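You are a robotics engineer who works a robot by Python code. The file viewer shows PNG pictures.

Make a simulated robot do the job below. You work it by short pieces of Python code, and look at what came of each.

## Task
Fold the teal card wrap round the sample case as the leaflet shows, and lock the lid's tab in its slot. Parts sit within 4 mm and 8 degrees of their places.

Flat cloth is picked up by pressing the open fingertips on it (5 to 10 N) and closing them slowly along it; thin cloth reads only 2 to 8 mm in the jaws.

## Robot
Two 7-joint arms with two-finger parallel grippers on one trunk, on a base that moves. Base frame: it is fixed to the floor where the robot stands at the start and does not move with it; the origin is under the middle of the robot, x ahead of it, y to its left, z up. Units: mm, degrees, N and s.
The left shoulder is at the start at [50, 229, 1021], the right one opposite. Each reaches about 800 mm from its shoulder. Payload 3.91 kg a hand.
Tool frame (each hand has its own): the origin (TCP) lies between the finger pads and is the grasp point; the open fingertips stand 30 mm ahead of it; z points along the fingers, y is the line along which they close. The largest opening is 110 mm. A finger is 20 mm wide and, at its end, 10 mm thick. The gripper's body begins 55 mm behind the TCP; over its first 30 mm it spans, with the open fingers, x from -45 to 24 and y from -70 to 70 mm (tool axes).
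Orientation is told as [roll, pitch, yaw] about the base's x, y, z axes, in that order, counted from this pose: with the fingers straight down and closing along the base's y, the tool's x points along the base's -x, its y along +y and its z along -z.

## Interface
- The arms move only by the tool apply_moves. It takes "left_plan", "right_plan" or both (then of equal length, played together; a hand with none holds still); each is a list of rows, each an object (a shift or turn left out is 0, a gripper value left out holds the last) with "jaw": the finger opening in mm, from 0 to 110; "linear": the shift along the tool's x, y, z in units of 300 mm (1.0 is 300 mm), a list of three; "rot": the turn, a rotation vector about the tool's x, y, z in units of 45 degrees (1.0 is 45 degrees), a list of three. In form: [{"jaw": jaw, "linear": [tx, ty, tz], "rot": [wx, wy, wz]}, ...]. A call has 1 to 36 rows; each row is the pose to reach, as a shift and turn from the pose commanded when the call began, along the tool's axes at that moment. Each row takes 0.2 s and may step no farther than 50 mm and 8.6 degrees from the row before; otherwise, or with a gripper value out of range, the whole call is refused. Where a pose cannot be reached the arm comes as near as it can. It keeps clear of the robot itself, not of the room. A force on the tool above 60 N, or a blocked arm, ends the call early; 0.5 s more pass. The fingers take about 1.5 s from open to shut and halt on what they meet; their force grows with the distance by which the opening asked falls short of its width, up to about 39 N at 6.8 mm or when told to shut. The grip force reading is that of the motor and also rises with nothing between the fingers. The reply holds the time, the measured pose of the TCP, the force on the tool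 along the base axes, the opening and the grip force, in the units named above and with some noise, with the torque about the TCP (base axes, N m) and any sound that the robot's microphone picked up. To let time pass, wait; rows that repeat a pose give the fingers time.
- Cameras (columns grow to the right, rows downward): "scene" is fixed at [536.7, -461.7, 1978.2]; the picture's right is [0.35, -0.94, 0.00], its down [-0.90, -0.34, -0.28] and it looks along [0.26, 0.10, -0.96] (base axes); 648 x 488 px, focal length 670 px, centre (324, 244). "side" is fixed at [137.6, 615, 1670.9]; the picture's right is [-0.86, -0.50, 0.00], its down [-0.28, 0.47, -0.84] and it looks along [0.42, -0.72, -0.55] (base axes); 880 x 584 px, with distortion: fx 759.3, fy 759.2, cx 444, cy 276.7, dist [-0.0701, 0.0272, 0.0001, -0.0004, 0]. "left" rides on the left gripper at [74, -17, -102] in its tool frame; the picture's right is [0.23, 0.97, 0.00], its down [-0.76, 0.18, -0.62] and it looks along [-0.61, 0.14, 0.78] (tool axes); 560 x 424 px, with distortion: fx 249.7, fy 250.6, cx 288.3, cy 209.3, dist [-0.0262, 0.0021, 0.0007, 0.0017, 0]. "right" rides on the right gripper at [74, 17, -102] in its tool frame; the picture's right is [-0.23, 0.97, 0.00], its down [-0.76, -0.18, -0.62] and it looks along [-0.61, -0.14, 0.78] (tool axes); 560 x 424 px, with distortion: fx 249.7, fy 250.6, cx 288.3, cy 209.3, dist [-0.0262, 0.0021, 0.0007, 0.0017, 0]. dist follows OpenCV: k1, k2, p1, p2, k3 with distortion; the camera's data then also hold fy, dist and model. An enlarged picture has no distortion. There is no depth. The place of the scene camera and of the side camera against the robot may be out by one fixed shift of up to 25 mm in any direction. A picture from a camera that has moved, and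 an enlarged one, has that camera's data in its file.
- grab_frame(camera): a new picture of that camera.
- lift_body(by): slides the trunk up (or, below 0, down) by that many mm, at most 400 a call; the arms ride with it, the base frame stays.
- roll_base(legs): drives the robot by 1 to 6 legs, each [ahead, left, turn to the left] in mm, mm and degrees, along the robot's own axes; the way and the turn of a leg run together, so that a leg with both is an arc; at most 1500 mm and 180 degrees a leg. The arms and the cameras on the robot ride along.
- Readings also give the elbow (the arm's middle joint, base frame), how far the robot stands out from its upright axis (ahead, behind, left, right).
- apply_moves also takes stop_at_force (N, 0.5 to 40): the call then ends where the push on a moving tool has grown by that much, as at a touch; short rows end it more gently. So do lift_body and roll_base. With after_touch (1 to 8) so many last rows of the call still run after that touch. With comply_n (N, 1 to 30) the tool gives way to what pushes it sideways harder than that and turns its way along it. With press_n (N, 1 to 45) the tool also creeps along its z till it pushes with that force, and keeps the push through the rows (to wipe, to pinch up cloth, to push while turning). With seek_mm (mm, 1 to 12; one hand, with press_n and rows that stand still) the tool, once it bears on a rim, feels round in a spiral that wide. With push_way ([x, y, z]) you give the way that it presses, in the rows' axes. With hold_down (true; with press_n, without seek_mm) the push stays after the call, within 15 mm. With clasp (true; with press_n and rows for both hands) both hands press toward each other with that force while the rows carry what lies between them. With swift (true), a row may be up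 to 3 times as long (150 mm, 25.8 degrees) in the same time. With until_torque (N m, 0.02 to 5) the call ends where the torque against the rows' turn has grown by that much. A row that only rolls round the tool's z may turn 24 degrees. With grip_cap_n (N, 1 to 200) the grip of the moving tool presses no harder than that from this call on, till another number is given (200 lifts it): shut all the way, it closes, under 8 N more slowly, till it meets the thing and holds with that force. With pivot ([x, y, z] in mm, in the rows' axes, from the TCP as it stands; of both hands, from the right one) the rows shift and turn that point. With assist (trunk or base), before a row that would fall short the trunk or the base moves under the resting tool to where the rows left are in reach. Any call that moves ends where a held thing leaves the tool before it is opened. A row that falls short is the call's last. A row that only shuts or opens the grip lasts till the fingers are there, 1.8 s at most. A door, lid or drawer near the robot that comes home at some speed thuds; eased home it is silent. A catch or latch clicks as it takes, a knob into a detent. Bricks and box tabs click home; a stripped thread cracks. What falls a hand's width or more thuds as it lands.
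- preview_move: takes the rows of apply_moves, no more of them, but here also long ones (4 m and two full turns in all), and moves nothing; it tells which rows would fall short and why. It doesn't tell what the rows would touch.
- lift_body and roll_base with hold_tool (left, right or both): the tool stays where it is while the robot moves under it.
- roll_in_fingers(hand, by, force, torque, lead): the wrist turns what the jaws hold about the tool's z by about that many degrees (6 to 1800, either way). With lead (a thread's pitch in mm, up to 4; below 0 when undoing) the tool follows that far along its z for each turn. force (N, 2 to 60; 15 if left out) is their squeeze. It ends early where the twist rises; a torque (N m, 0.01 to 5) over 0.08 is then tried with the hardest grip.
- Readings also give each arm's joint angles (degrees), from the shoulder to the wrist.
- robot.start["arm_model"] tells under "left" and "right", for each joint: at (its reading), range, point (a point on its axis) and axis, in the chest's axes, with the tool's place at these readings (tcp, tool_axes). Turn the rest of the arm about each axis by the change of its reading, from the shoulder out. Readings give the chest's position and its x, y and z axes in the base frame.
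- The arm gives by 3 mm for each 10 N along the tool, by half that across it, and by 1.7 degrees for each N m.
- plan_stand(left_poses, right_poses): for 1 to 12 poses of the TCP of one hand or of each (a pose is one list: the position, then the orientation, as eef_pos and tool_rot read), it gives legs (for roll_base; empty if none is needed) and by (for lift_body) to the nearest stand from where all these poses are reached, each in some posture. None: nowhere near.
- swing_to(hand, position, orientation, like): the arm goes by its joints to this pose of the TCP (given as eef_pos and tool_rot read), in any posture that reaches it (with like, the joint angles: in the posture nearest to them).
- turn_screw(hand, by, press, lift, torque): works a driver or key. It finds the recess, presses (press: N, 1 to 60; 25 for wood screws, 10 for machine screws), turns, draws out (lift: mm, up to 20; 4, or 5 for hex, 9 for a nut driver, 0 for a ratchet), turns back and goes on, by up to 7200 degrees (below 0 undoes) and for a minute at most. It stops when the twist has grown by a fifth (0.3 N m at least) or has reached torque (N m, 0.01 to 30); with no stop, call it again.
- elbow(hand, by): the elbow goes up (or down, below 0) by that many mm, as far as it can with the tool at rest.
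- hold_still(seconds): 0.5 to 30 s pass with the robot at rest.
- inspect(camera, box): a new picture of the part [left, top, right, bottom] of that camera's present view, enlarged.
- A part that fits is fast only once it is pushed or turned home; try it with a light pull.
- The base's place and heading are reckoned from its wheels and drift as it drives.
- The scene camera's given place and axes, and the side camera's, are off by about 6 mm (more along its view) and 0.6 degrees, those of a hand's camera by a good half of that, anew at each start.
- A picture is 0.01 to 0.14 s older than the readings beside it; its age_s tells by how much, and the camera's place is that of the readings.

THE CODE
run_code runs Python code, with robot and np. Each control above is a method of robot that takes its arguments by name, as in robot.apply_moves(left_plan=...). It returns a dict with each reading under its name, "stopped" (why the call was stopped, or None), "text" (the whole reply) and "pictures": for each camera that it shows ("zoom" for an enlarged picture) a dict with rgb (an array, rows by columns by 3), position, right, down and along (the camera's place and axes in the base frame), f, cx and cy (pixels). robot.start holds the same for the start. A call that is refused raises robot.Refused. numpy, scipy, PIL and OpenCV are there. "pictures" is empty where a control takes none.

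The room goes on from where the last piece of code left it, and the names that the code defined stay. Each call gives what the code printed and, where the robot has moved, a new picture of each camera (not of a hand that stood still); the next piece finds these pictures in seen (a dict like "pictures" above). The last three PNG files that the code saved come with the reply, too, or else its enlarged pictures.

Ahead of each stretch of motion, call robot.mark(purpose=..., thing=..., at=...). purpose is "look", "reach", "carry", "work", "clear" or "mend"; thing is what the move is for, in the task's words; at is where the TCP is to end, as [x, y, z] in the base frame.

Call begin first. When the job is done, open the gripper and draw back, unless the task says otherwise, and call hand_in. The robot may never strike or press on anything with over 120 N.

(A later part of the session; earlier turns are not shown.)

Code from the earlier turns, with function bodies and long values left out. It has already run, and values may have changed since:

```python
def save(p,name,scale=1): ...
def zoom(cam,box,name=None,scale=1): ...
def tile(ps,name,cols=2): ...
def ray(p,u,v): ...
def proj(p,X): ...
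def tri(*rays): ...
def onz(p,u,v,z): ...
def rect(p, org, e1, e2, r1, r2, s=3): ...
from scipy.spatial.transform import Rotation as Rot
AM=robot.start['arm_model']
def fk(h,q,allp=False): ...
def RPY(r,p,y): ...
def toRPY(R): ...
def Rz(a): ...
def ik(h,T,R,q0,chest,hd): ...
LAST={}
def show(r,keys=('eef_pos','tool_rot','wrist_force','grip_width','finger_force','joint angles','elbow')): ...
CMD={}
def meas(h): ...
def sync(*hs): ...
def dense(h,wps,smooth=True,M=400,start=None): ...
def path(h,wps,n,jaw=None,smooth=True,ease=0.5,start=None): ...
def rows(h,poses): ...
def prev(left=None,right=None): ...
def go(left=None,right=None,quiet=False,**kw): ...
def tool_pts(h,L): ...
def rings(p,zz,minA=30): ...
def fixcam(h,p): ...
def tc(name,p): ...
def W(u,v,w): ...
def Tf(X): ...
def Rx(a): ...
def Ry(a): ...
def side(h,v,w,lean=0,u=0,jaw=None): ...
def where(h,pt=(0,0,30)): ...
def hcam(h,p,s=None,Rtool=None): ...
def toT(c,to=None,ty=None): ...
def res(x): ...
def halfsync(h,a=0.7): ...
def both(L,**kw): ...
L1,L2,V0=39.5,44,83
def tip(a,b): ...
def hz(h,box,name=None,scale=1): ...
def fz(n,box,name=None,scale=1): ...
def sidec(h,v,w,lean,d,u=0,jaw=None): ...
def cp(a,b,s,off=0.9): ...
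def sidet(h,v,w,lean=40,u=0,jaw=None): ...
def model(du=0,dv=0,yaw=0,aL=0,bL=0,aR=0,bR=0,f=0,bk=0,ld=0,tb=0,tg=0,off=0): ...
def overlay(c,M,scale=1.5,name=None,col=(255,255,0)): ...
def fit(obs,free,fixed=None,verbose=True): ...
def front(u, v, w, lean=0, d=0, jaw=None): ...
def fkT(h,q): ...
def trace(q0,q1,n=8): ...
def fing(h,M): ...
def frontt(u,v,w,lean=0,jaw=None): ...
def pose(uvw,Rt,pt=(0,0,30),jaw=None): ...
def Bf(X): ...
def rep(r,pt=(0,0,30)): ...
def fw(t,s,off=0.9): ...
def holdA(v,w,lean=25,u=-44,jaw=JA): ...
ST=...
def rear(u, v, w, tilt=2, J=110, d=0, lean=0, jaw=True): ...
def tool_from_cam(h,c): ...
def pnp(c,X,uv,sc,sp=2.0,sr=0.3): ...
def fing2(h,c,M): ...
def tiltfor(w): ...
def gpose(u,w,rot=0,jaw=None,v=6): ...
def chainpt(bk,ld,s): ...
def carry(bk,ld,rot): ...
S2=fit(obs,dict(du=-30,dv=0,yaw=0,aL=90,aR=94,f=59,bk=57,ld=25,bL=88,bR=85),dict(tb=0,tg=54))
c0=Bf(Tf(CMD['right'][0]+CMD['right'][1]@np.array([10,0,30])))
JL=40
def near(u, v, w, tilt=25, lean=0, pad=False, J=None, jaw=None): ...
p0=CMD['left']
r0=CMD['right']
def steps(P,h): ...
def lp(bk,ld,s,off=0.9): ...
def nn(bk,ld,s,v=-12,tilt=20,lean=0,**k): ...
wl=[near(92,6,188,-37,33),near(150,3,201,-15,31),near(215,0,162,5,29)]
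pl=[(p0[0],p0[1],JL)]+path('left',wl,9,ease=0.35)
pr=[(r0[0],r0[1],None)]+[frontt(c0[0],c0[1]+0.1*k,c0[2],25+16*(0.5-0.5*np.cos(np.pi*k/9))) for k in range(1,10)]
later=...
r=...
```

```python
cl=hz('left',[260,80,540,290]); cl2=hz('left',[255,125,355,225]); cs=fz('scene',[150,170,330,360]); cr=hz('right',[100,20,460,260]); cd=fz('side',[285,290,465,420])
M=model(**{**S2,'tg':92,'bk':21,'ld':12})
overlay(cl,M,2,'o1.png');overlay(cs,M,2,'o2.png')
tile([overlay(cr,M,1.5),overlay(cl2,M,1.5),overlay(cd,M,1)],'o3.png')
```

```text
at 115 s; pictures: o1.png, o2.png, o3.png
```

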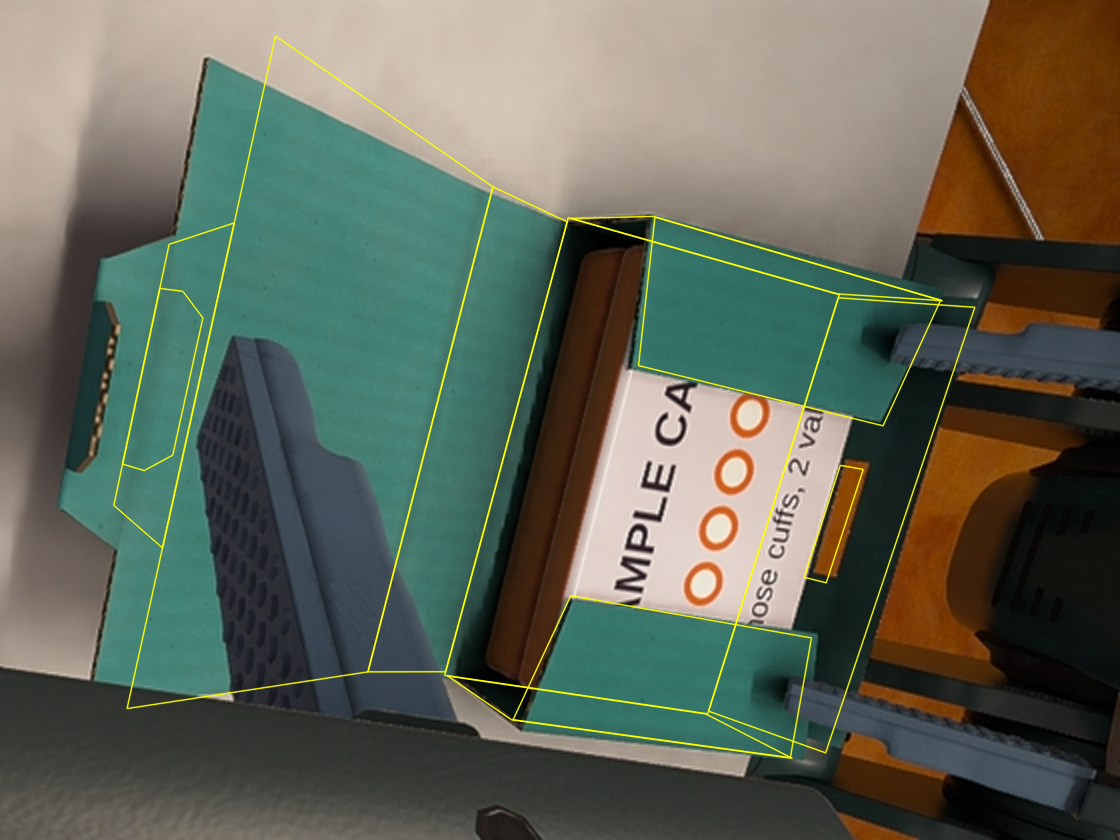

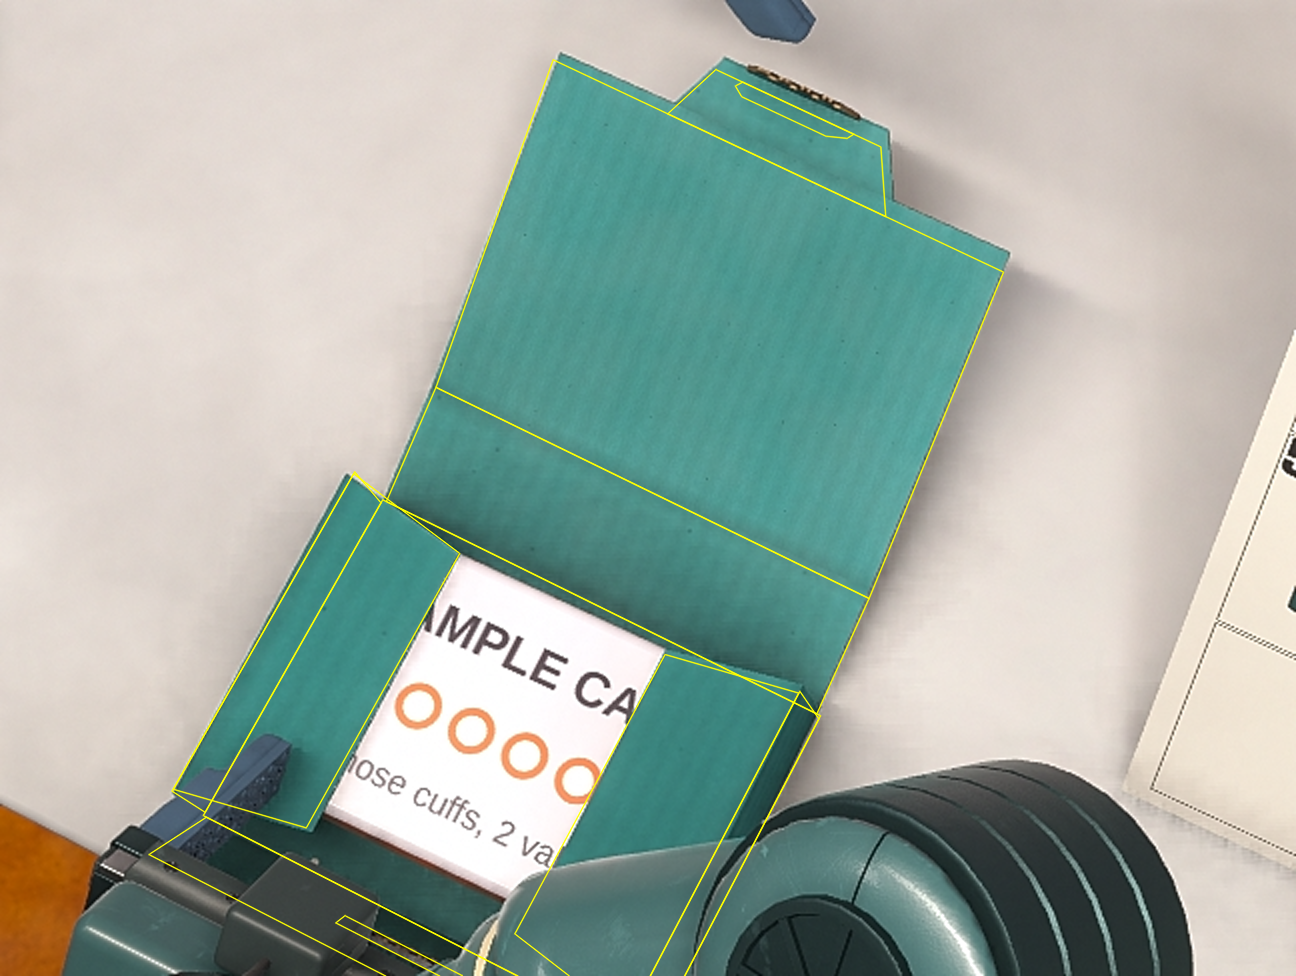

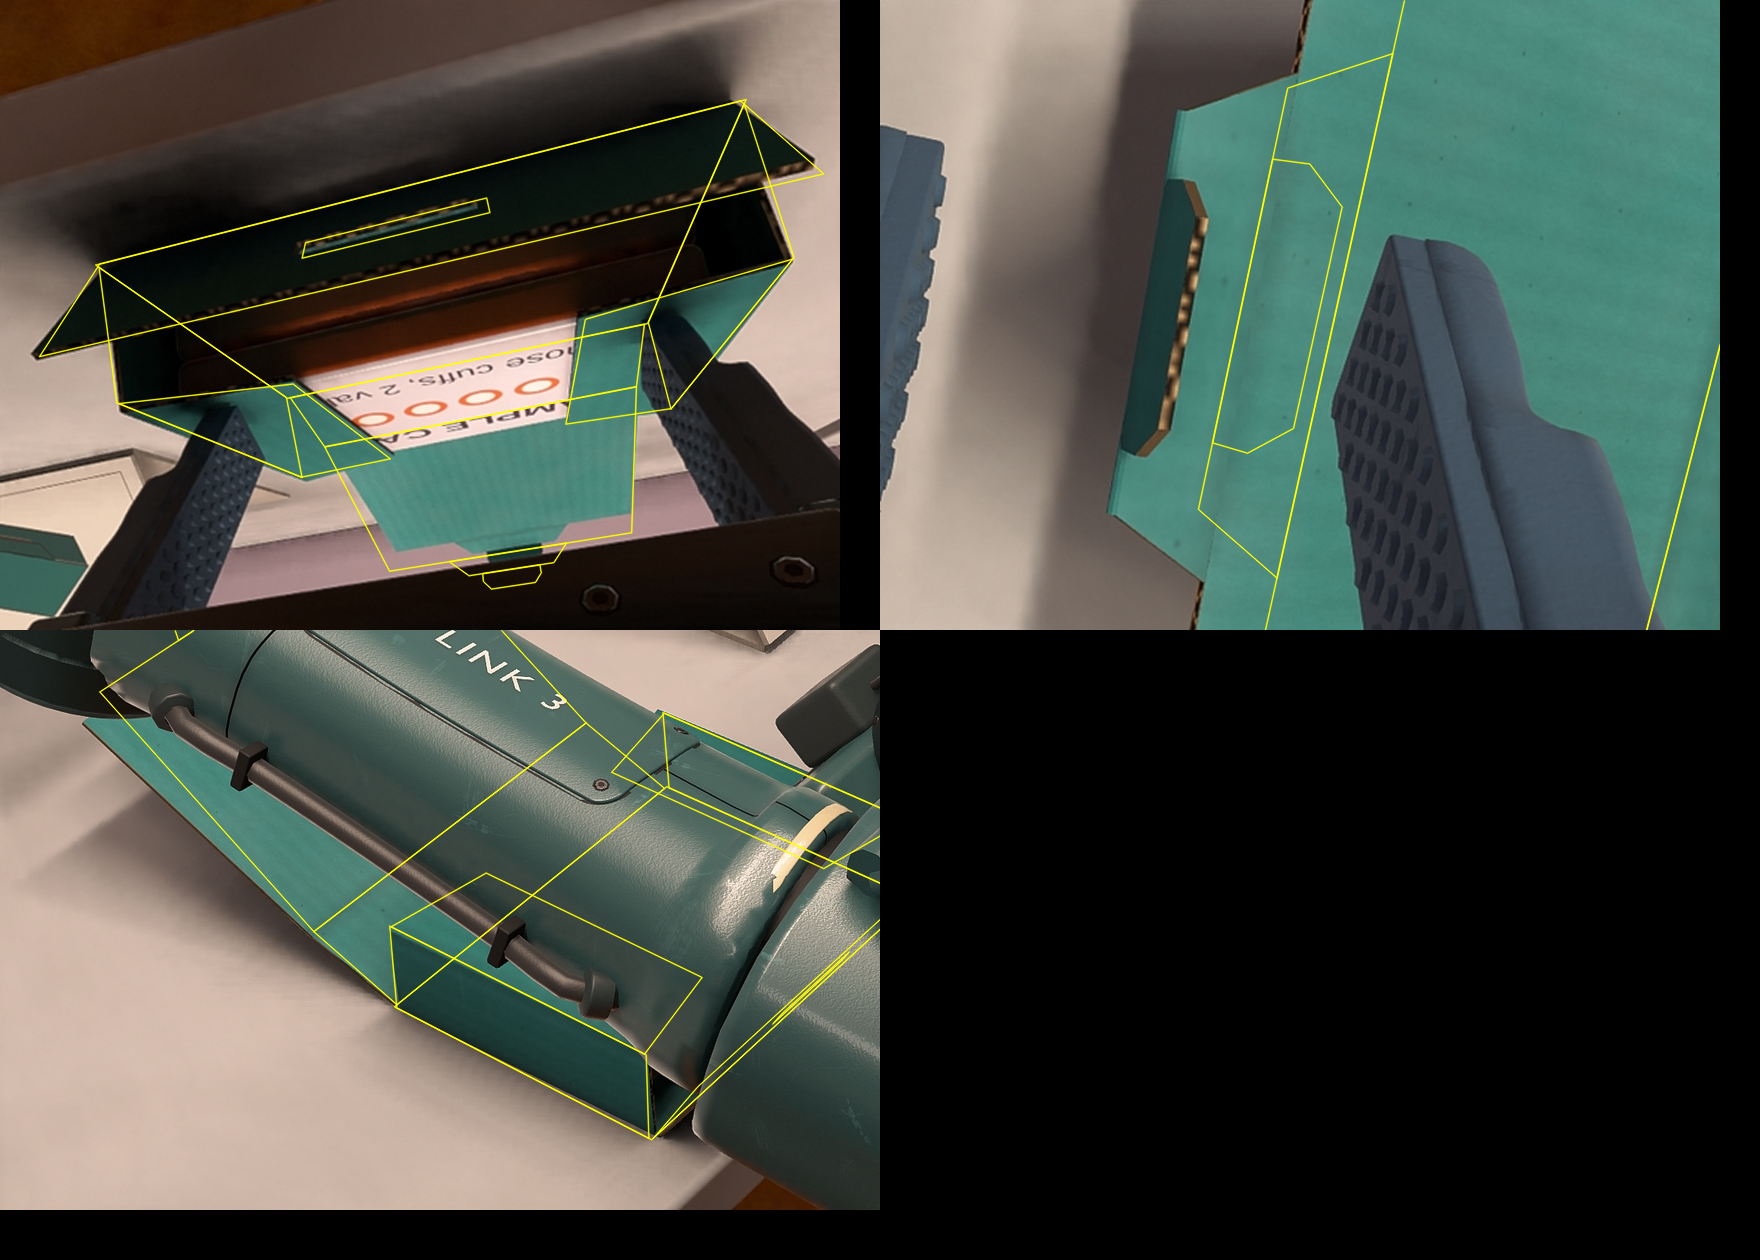

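```python
obs=[(cl,2,'lid',2,(205,58)),(cs,2,'lid',1,(559,52)),(cs,2,'lid',2,(1010,254)),(cd,1,'lid',1,(82,723)),(cr,1.5,'lid',1,(631,512)),(cr,1.5,'lid',2,(396,552)),(cl,2,'lid',3,(492,187)),(cd,1,'lid',0,(314,931)),
(cs,2,'tab',1,(724,58)),(cs,2,'tab',2,(889,130)),(cl2,1.5,'tab',2,(1183-880,111)),(cl2,1.5,'tab',1,(1112-880,515)),
(cl2,1.5,'tongue',3,(1204-880,217)),(cl2,1.5,'tongue',2,(1166-880,431)),(cs,2,'tongue',2,(761,66)),(cs,2,'tongue',3,(847,105)),
(cs,2,'wallL',1,(346,475)),(cs,2,'wallR',1,(801,686)),(cl,2,'wallR',1,(652,216)),(cl,2,'wallL',1,(521,729)),(cr,1.5,'wallL',2,(793,258)),(cr,1.5,'wallR',2,(118,405)),(cr,1.5,'front',1,(813,161)),(cr,1.5,'front',2,(35,356)),(cr,1.5,'front',0,(743,101)),(cr,1.5,'front',3,(99,265))]
S3=fit(obs,dict(du=-30,dv=0,yaw=0,aL=90,aR=94,f=59,bk=21,ld=5,tb=0,tg=90),dict(bL=91,bR=83))
M=model(**S3)
tile([overlay(cl2,M,1.5),overlay(fz('scene',[235,170,305,220]),M,1.3)],'o3.png')
```

```text
{'du': -27.3, 'dv': 10.0, 'yaw': 4.1, 'aL': 100.5, 'aR': 78.3, 'f': 54.8, 'bk': -64.3, 'ld': 88.7, 'tb': -6.6, 'tg': 16.2} res [  -4.7   36.5  -17.    32.6  -21.4   22.9    9.9 -180.1    9.2  -59.8    5.3  -59.5  -22.9   24.7   12.  -178.1  -19.    30.2  -20.8   27.1    0.7   25.5
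    5.8    8.8  -14.7   18.9  -12.1   10.   -14.2   20.1  -15.9   17.7   -1.6   -0.8    2.8   -6.3   -7.6   -0.9   -3.     0.8   -2.7   -0.9    0.3    2.6
    7.4   -4.2    8.4   -0.7    5.1   -3.    10.9    3. ]
at 115 s; pictures: o3.png
```

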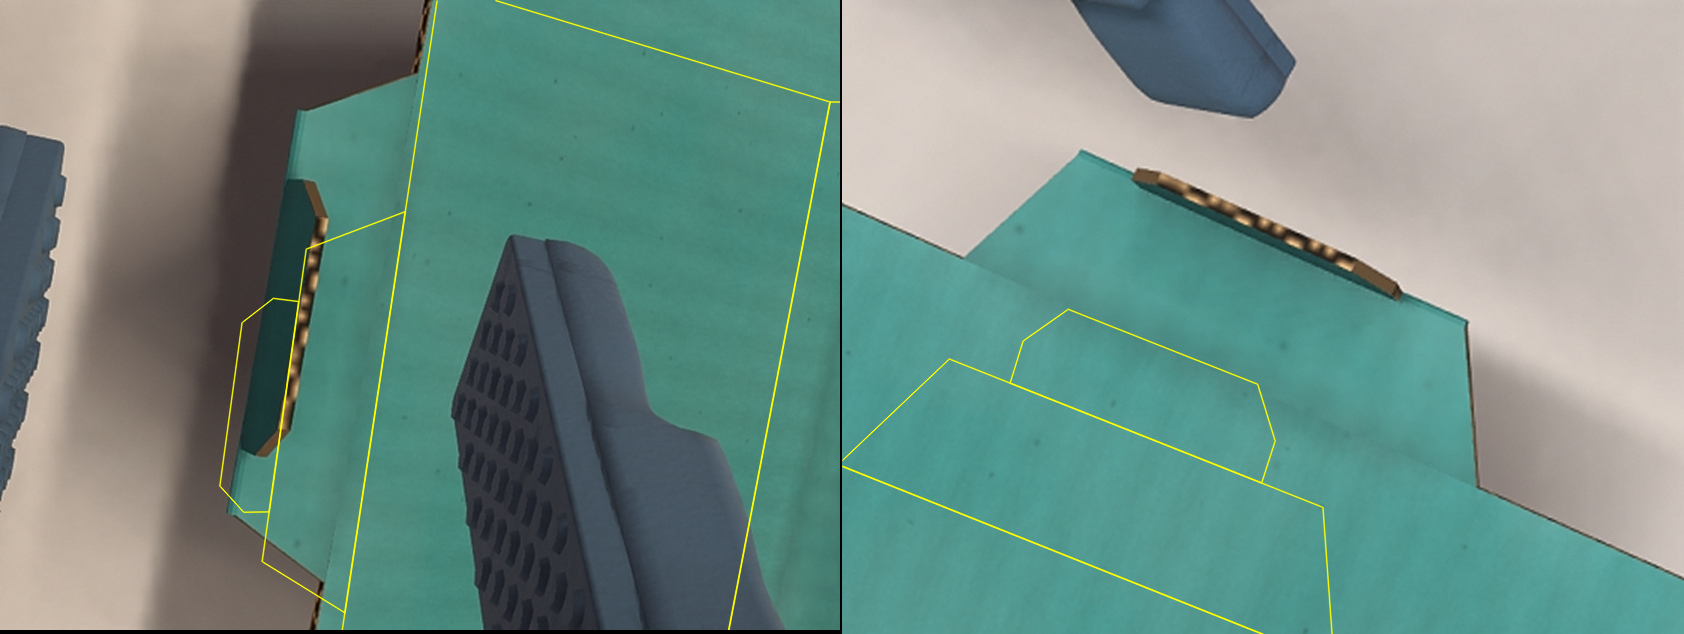

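```python
obs=[(c,s,k,i,(uv[0],uv[1]-630) if c is cd else uv) for c,s,k,i,uv in obs]
cs2=fz('scene',[235,170,305,220])
obs+= [(cs2,1.3,'tongue',2,(1161-842,178)),(cs2,1.3,'tongue',3,(1350-842,263)),(cs2,1.3,'tab',1,(1080-842,154)),(cs2,1.3,'tab',2,(1467-842,324))]
S3=fit(obs,dict(du=-30,dv=0,yaw=0,aL=90,aR=94,f=59,bk=21,ld=5,tb=0,tg=90),dict(bL=91,bR=83))
M=model(**S3)
cr2=hz('right',[290,220,350,265])
tile([overlay(cl2,M,1.5),overlay(cs2,M,1.3),overlay(cr2,M,1.5)],'o3.png')
```

```text
{'du': -29.7, 'dv': 0.9, 'yaw': 1.5, 'aL': 87.0, 'aR': 94.7, 'f': 58.2, 'bk': 24.1, 'ld': 0.1, 'tb': 1.1, 'tg': 74.2} res [ 1.5 -0.1  0.2  0.6 -0.6  0.1  0.6 -0.7  0.2 -0.5 -0.2 -1.3  0.1  1.   0.3  0.2 -0.2  0.4 -0.6  0.7  0.2 -0.2 -0.1 -1.3 -0.7 -0.6 -0.9 -0.9 -1.4  0.6 -2.1
  0.   0.6 -0.7  0.2 -0.3 -1.4  0.1 -2.7 -1.2  0.3 -0.7 -0.5  0.4  0.8  0.3 -0.2  0.  -1.8 -0.5  0.4  1.2 -0.5 -0.4  0.5 -0.1 -0.2  0.2 -0.6  0.3]
at 115 s; pictures: o3.png
```

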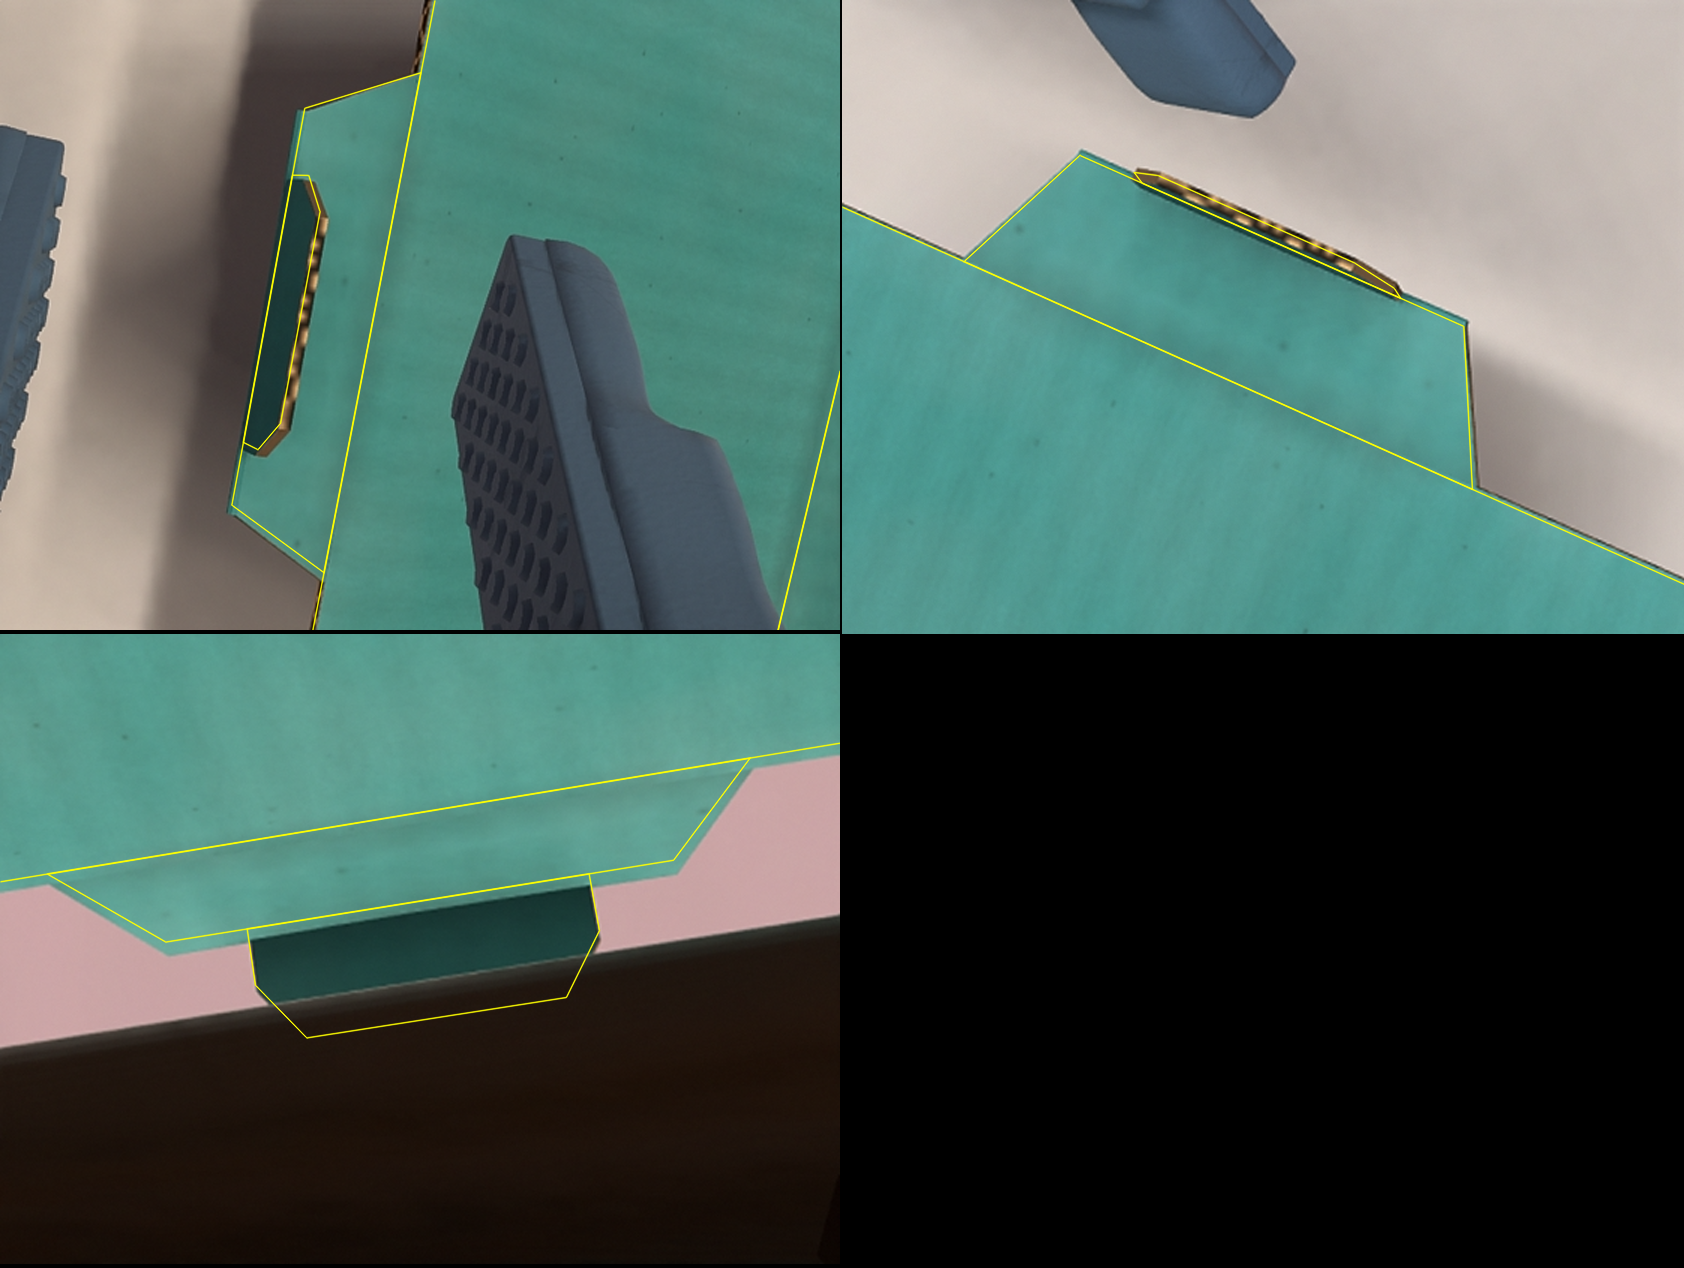

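```python
ST.update(du=-29.7,dv=0.9,yaw=1.5,aL=87,aR=94.7,bL=94,bR=85,f=58.2,tg=75)
def lc(u,v,w,tilt,lean=30,jaw=None): return pose((u,v,w),Ry(tilt)@Rx(-lean)@RPY(0,0,90),(-10,0,30),jaw)
print(Bf(where('left',(-10,0,30))))
pl=path('left',[lc(224,4,90,-3),lc(226.5,3,6.8,-6)],8,jaw=46,ease=0.7)
r=prev(left=pl+[lc(227,3,2,0),lc(259,3,5,4),lc(246,3,32,14)])
if 'short' not in r['text']:
    robot.mark(purpose="mend",thing="tongue of the lid's tab",at=[float(x) for x in pl[-1][0]])
    r=go(left=pl,quiet=True); rep(r,(-10,0,30))
    cl=hz('left',[180,80,400,260]); cs=fz('scene',[215,150,325,240]); cd=fz('side',[255,240,395,370])
    M=model(**{**ST,'bk':8,'ld':-10.4})
    tile([overlay(cl,M,1.5),overlay(cs,M,1.3),overlay(cd,M,1)],'o3.png')
```

```text
[244.6   5.7 153.1]
preview: every row is in reach
  err left [ 1.  -1.6 -1.7] [-0.1 -0.1 -0.1]
left pt [227.7   1.4   5.1] F [0.4, 0.2, 1.4] mean None M [0.0, -0.01, -0.02] jaw 45.7
right pt [-27.9   1.1  51.9] F [-0.1, -0.5, 15.3] mean None M [-0.1, -0.17, -0.2] jaw 108.1
t 117.4 None []
at 117 s; pictures: scene, left, side, o3.png
```

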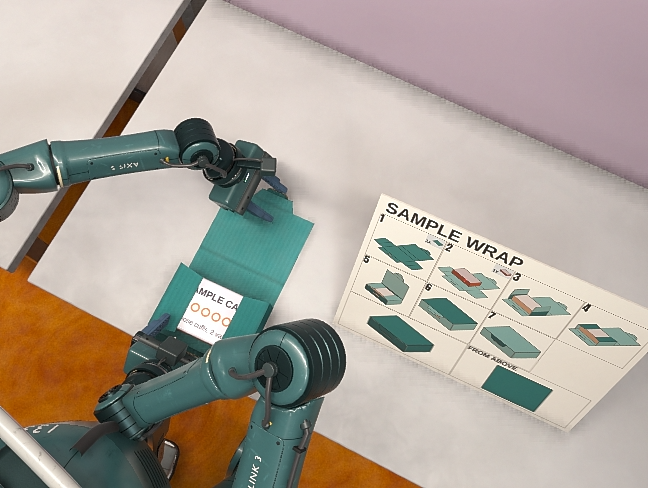

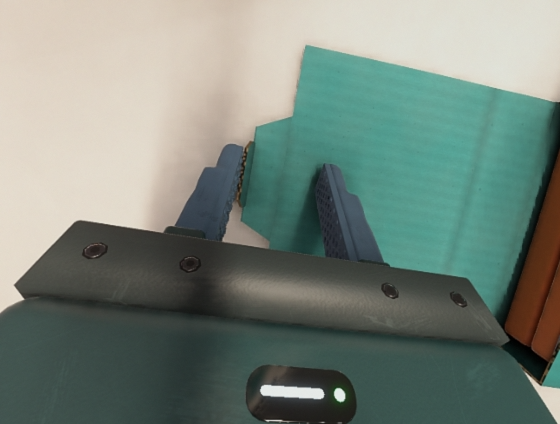

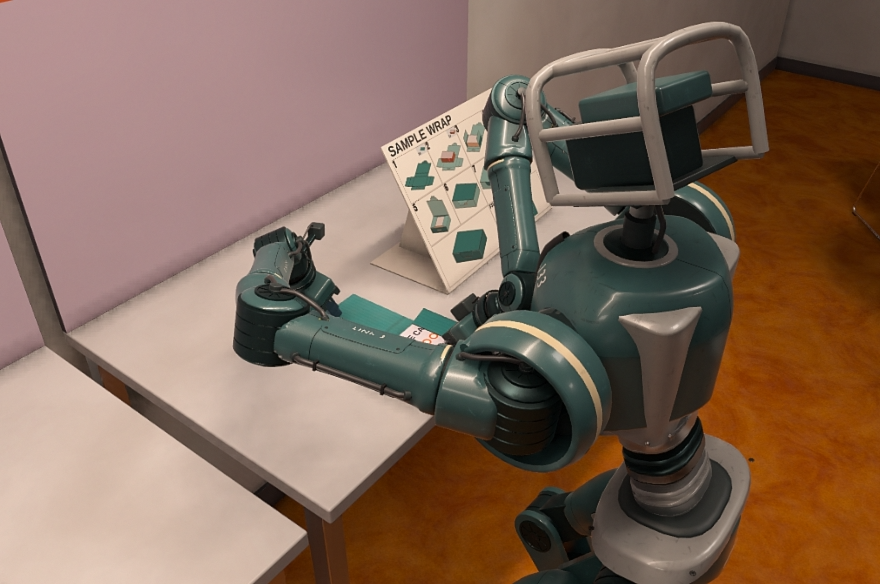

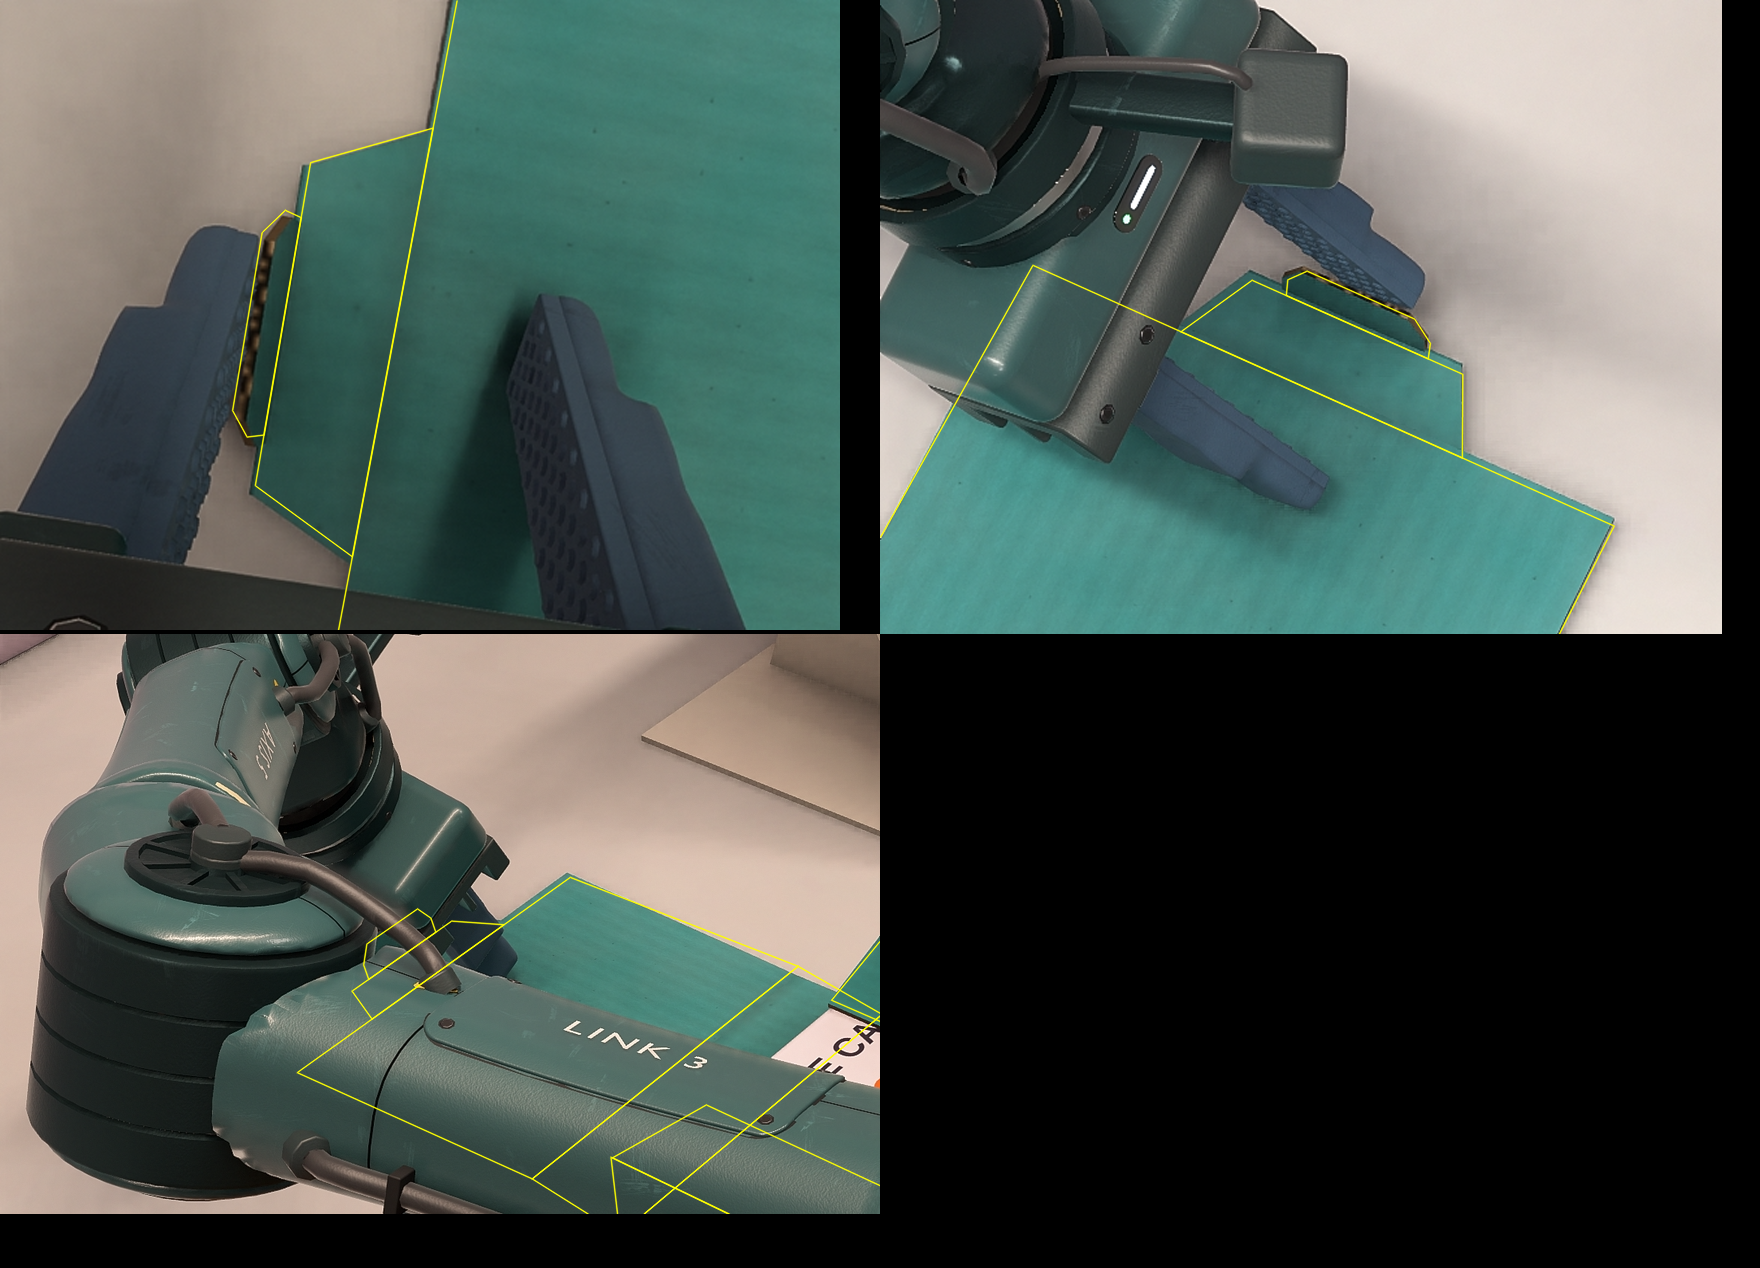

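```python
pl=[lc(226.4,3,6.8,-6,jaw=36),lc(226.3,3,6.8,-6,jaw=26),lc(226.2,3,6.8,-6,jaw=14),lc(226.1,3,6.7,-6,jaw=0),lc(226.1,3,6.4,-5,jaw=0),lc(226.1,3,5.2,-3,jaw=0),lc(226.1,3,3.6,-1,jaw=0),lc(226.1,3,2.4,0,jaw=0)]
robot.mark(purpose="mend",thing="tongue of the lid's tab",at=[float(x) for x in pl[-1][0]])
r=go(left=pl,quiet=True); rep(r,(-10,0,30))
cl=hz('left',[180,80,400,260]); cs=fz('scene',[215,150,325,240])
M=model(**{**ST,'bk':8,'ld':-10.4,'tg':175})
tile([overlay(cl,M,1.5),overlay(cs,M,1.3)],'o3.png')
```

```text
err left [-0.9  0.5 -1.1] [ 0.1  0.2 -0.2]
left pt [225.    3.5   1.2] F [-0.8, 0.7, 1.5] mean None M [0.06, 0.02, -0.02] jaw 0.0
right pt [-27.9   1.3  51.9] F [0.0, 0.3, 15.1] mean None M [-0.09, -0.18, -0.22] jaw 108.1
t 121.4 None []
at 121 s; pictures: scene, left, side, o3.png
```

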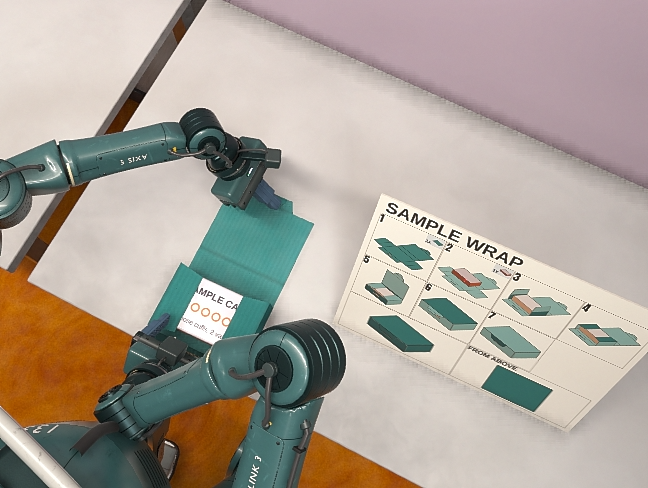

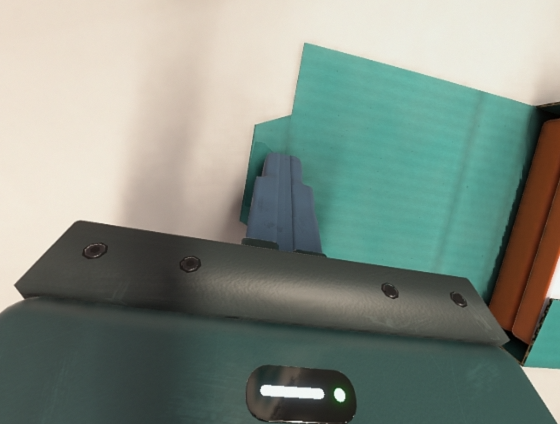

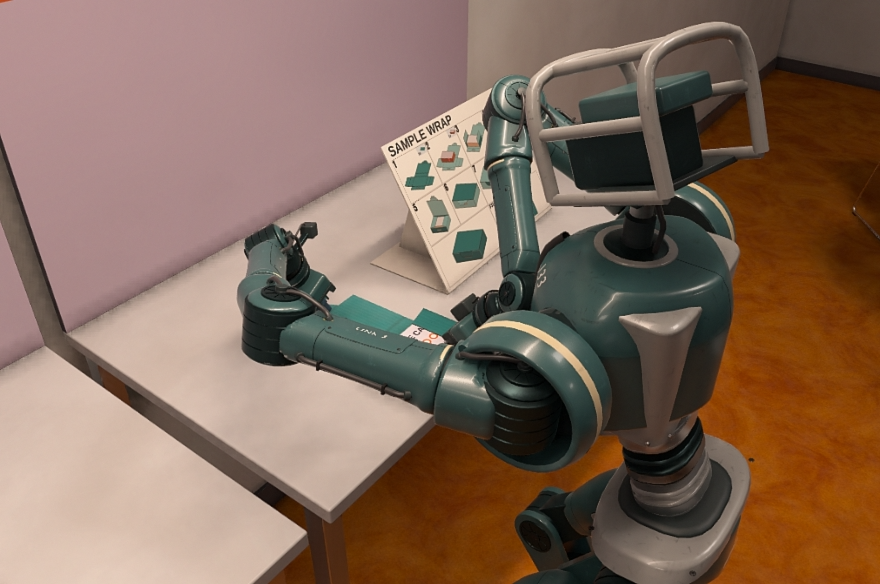

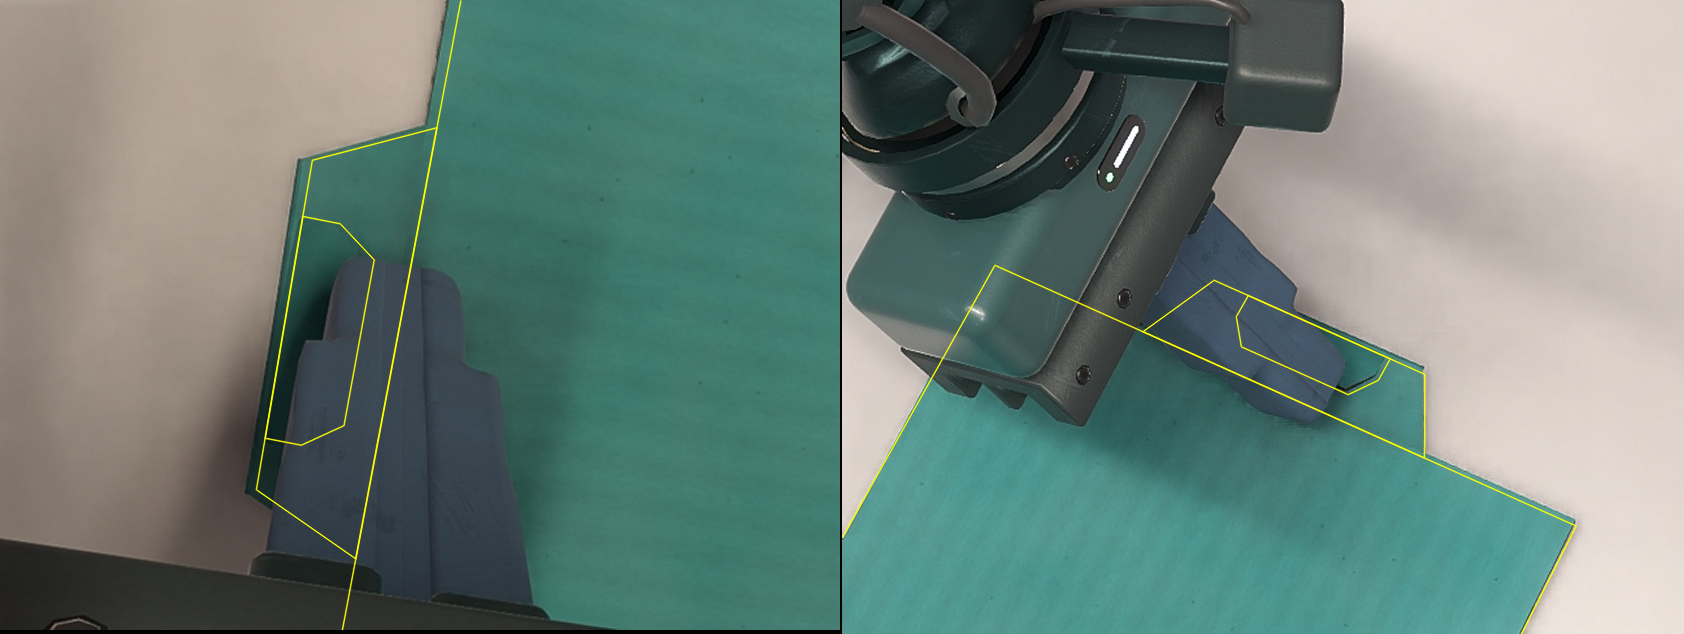

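```python
pl=[lc(230,3,1.6,0),lc(236,3,1.5,0),lc(244,3,2.4,0),lc(252,3,3.4,1),lc(258.5,3,5,3),lc(259,3,11,6),lc(255,3,20,10),lc(251,3,27,13)]
r=prev(left=pl)
if 'short' not in r['text']:
    robot.mark(purpose="reach",thing="back of the wrap's lid",at=[float(x) for x in pl[-1][0]])
    r=go(left=pl,quiet=True); rep(r,(-10,0,30))
    cl=hz('left',[260,70,460,250]); cs2=fz('scene',[235,165,315,225]); cr2=hz('right',[280,210,350,262])
    M=model(**{**ST,'bk':18,'ld':-1,'tg':95})
    tile([overlay(cl,M,1.5),overlay(cs2,M,1.3),overlay(cr2,M,1.5)],'o3.png')
```

```text
preview: every row is in reach
  err left [ 1.3 -0.  -1.3] [-0.6  0.2  0.1]
left pt [252.2   2.7  25.7] F [0.0, -1.2, -0.3] mean None M [0.03, -0.01, 0.02] jaw 0.0
right pt [-27.9  -0.1  47.8] F [0.2, -0.4, 0.0] mean None M [-0.02, 0.01, -0.01] jaw 108.1
t 123.3 None []
at 124 s; pictures: scene, right, left, side, o3.png
```

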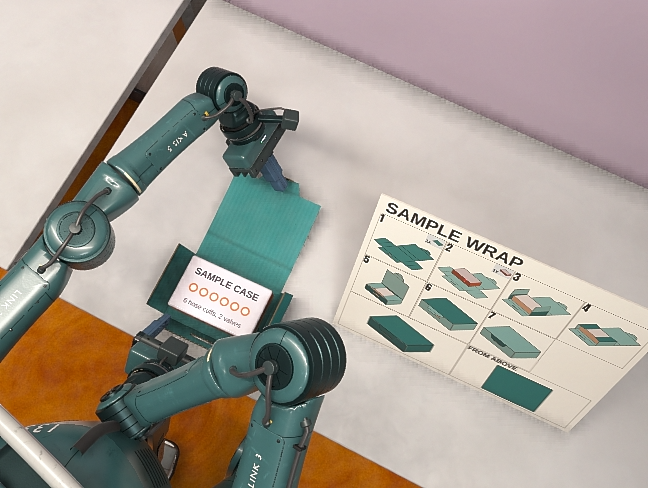

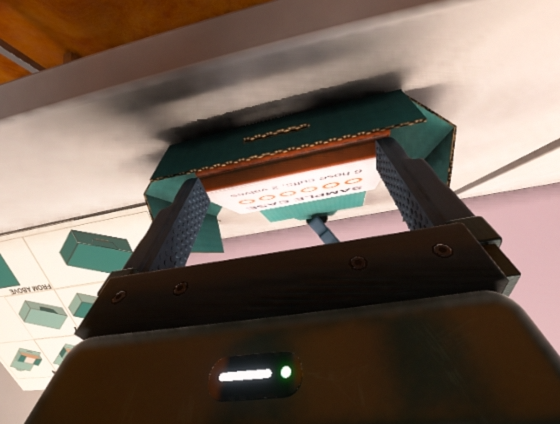

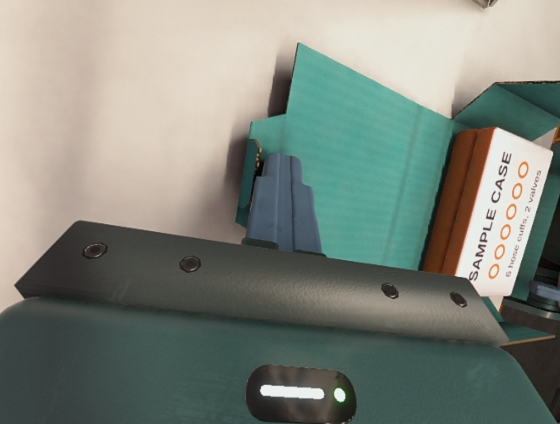

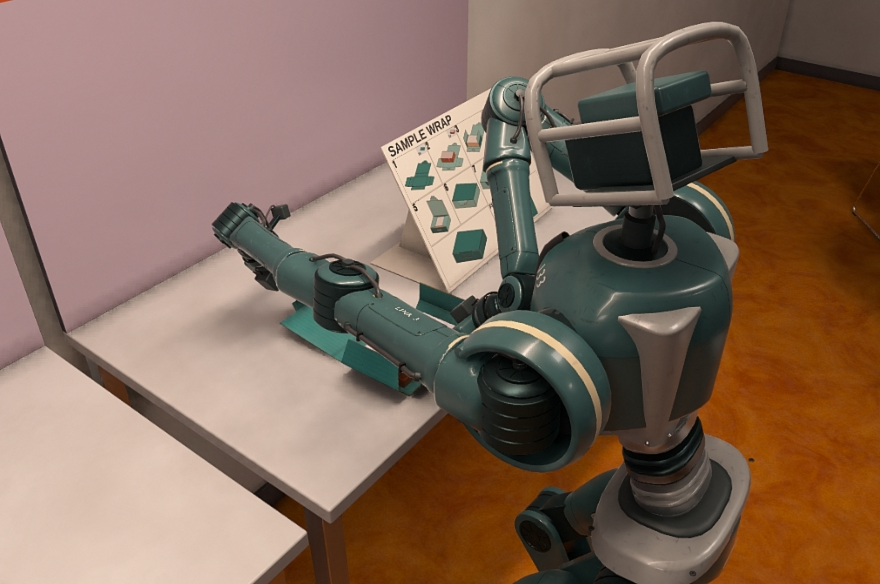

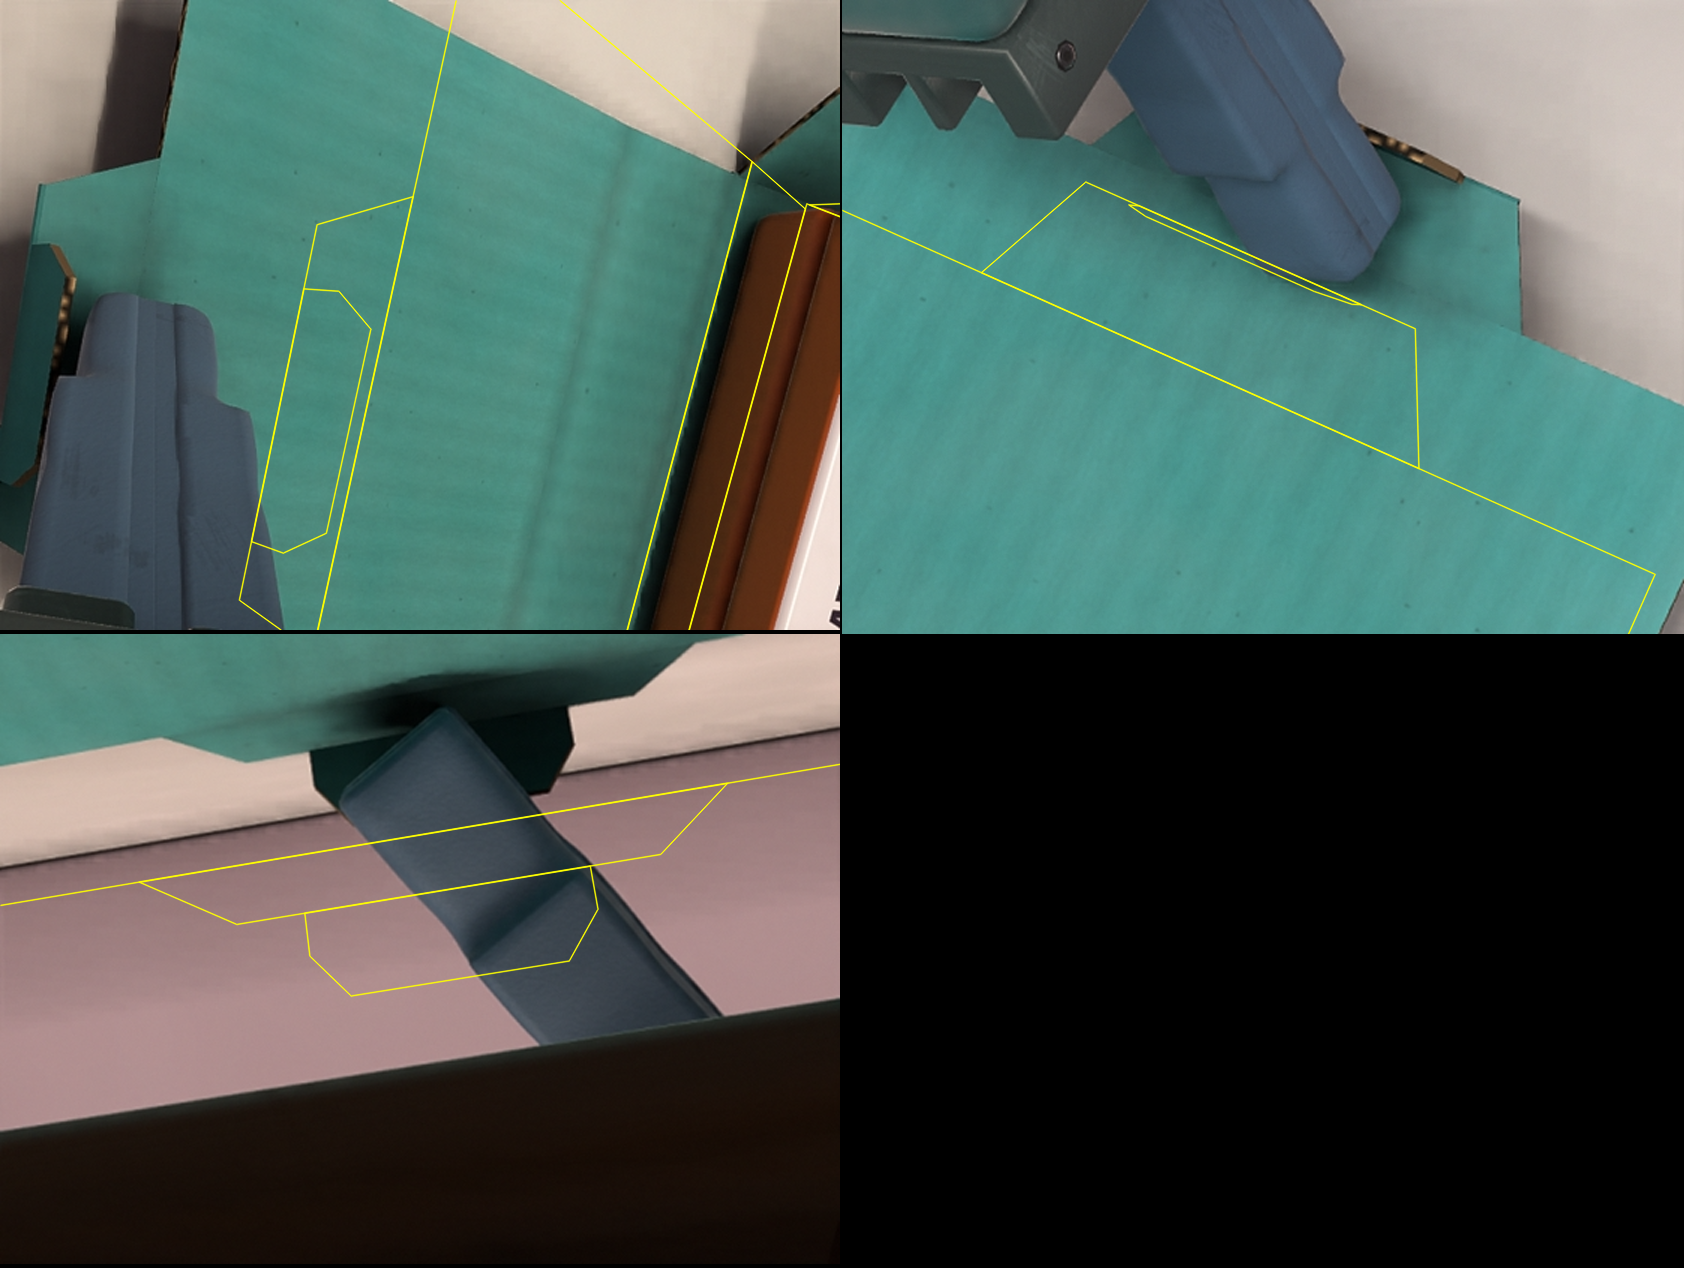

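```python
cl=hz('left',[220,20,560,340]); cs=fz('scene',[135,165,335,360]); cr=hz('right',[120,60,480,280]); cd=fz('side',[270,270,480,410])
M=model(du=-1,dv=1,yaw=1.5,aL=53,bL=46,aR=53,bR=46,f=58,bk=13,ld=-7,tb=0,tg=95)
overlay(cs,M,2,'o1.png');overlay(cr,M,2,'o2.png')
tile([overlay(cl,M,1.5),overlay(cd,M,1)],'o3.png')
```

```text
at 124 s; pictures: o1.png, o2.png, o3.png
```

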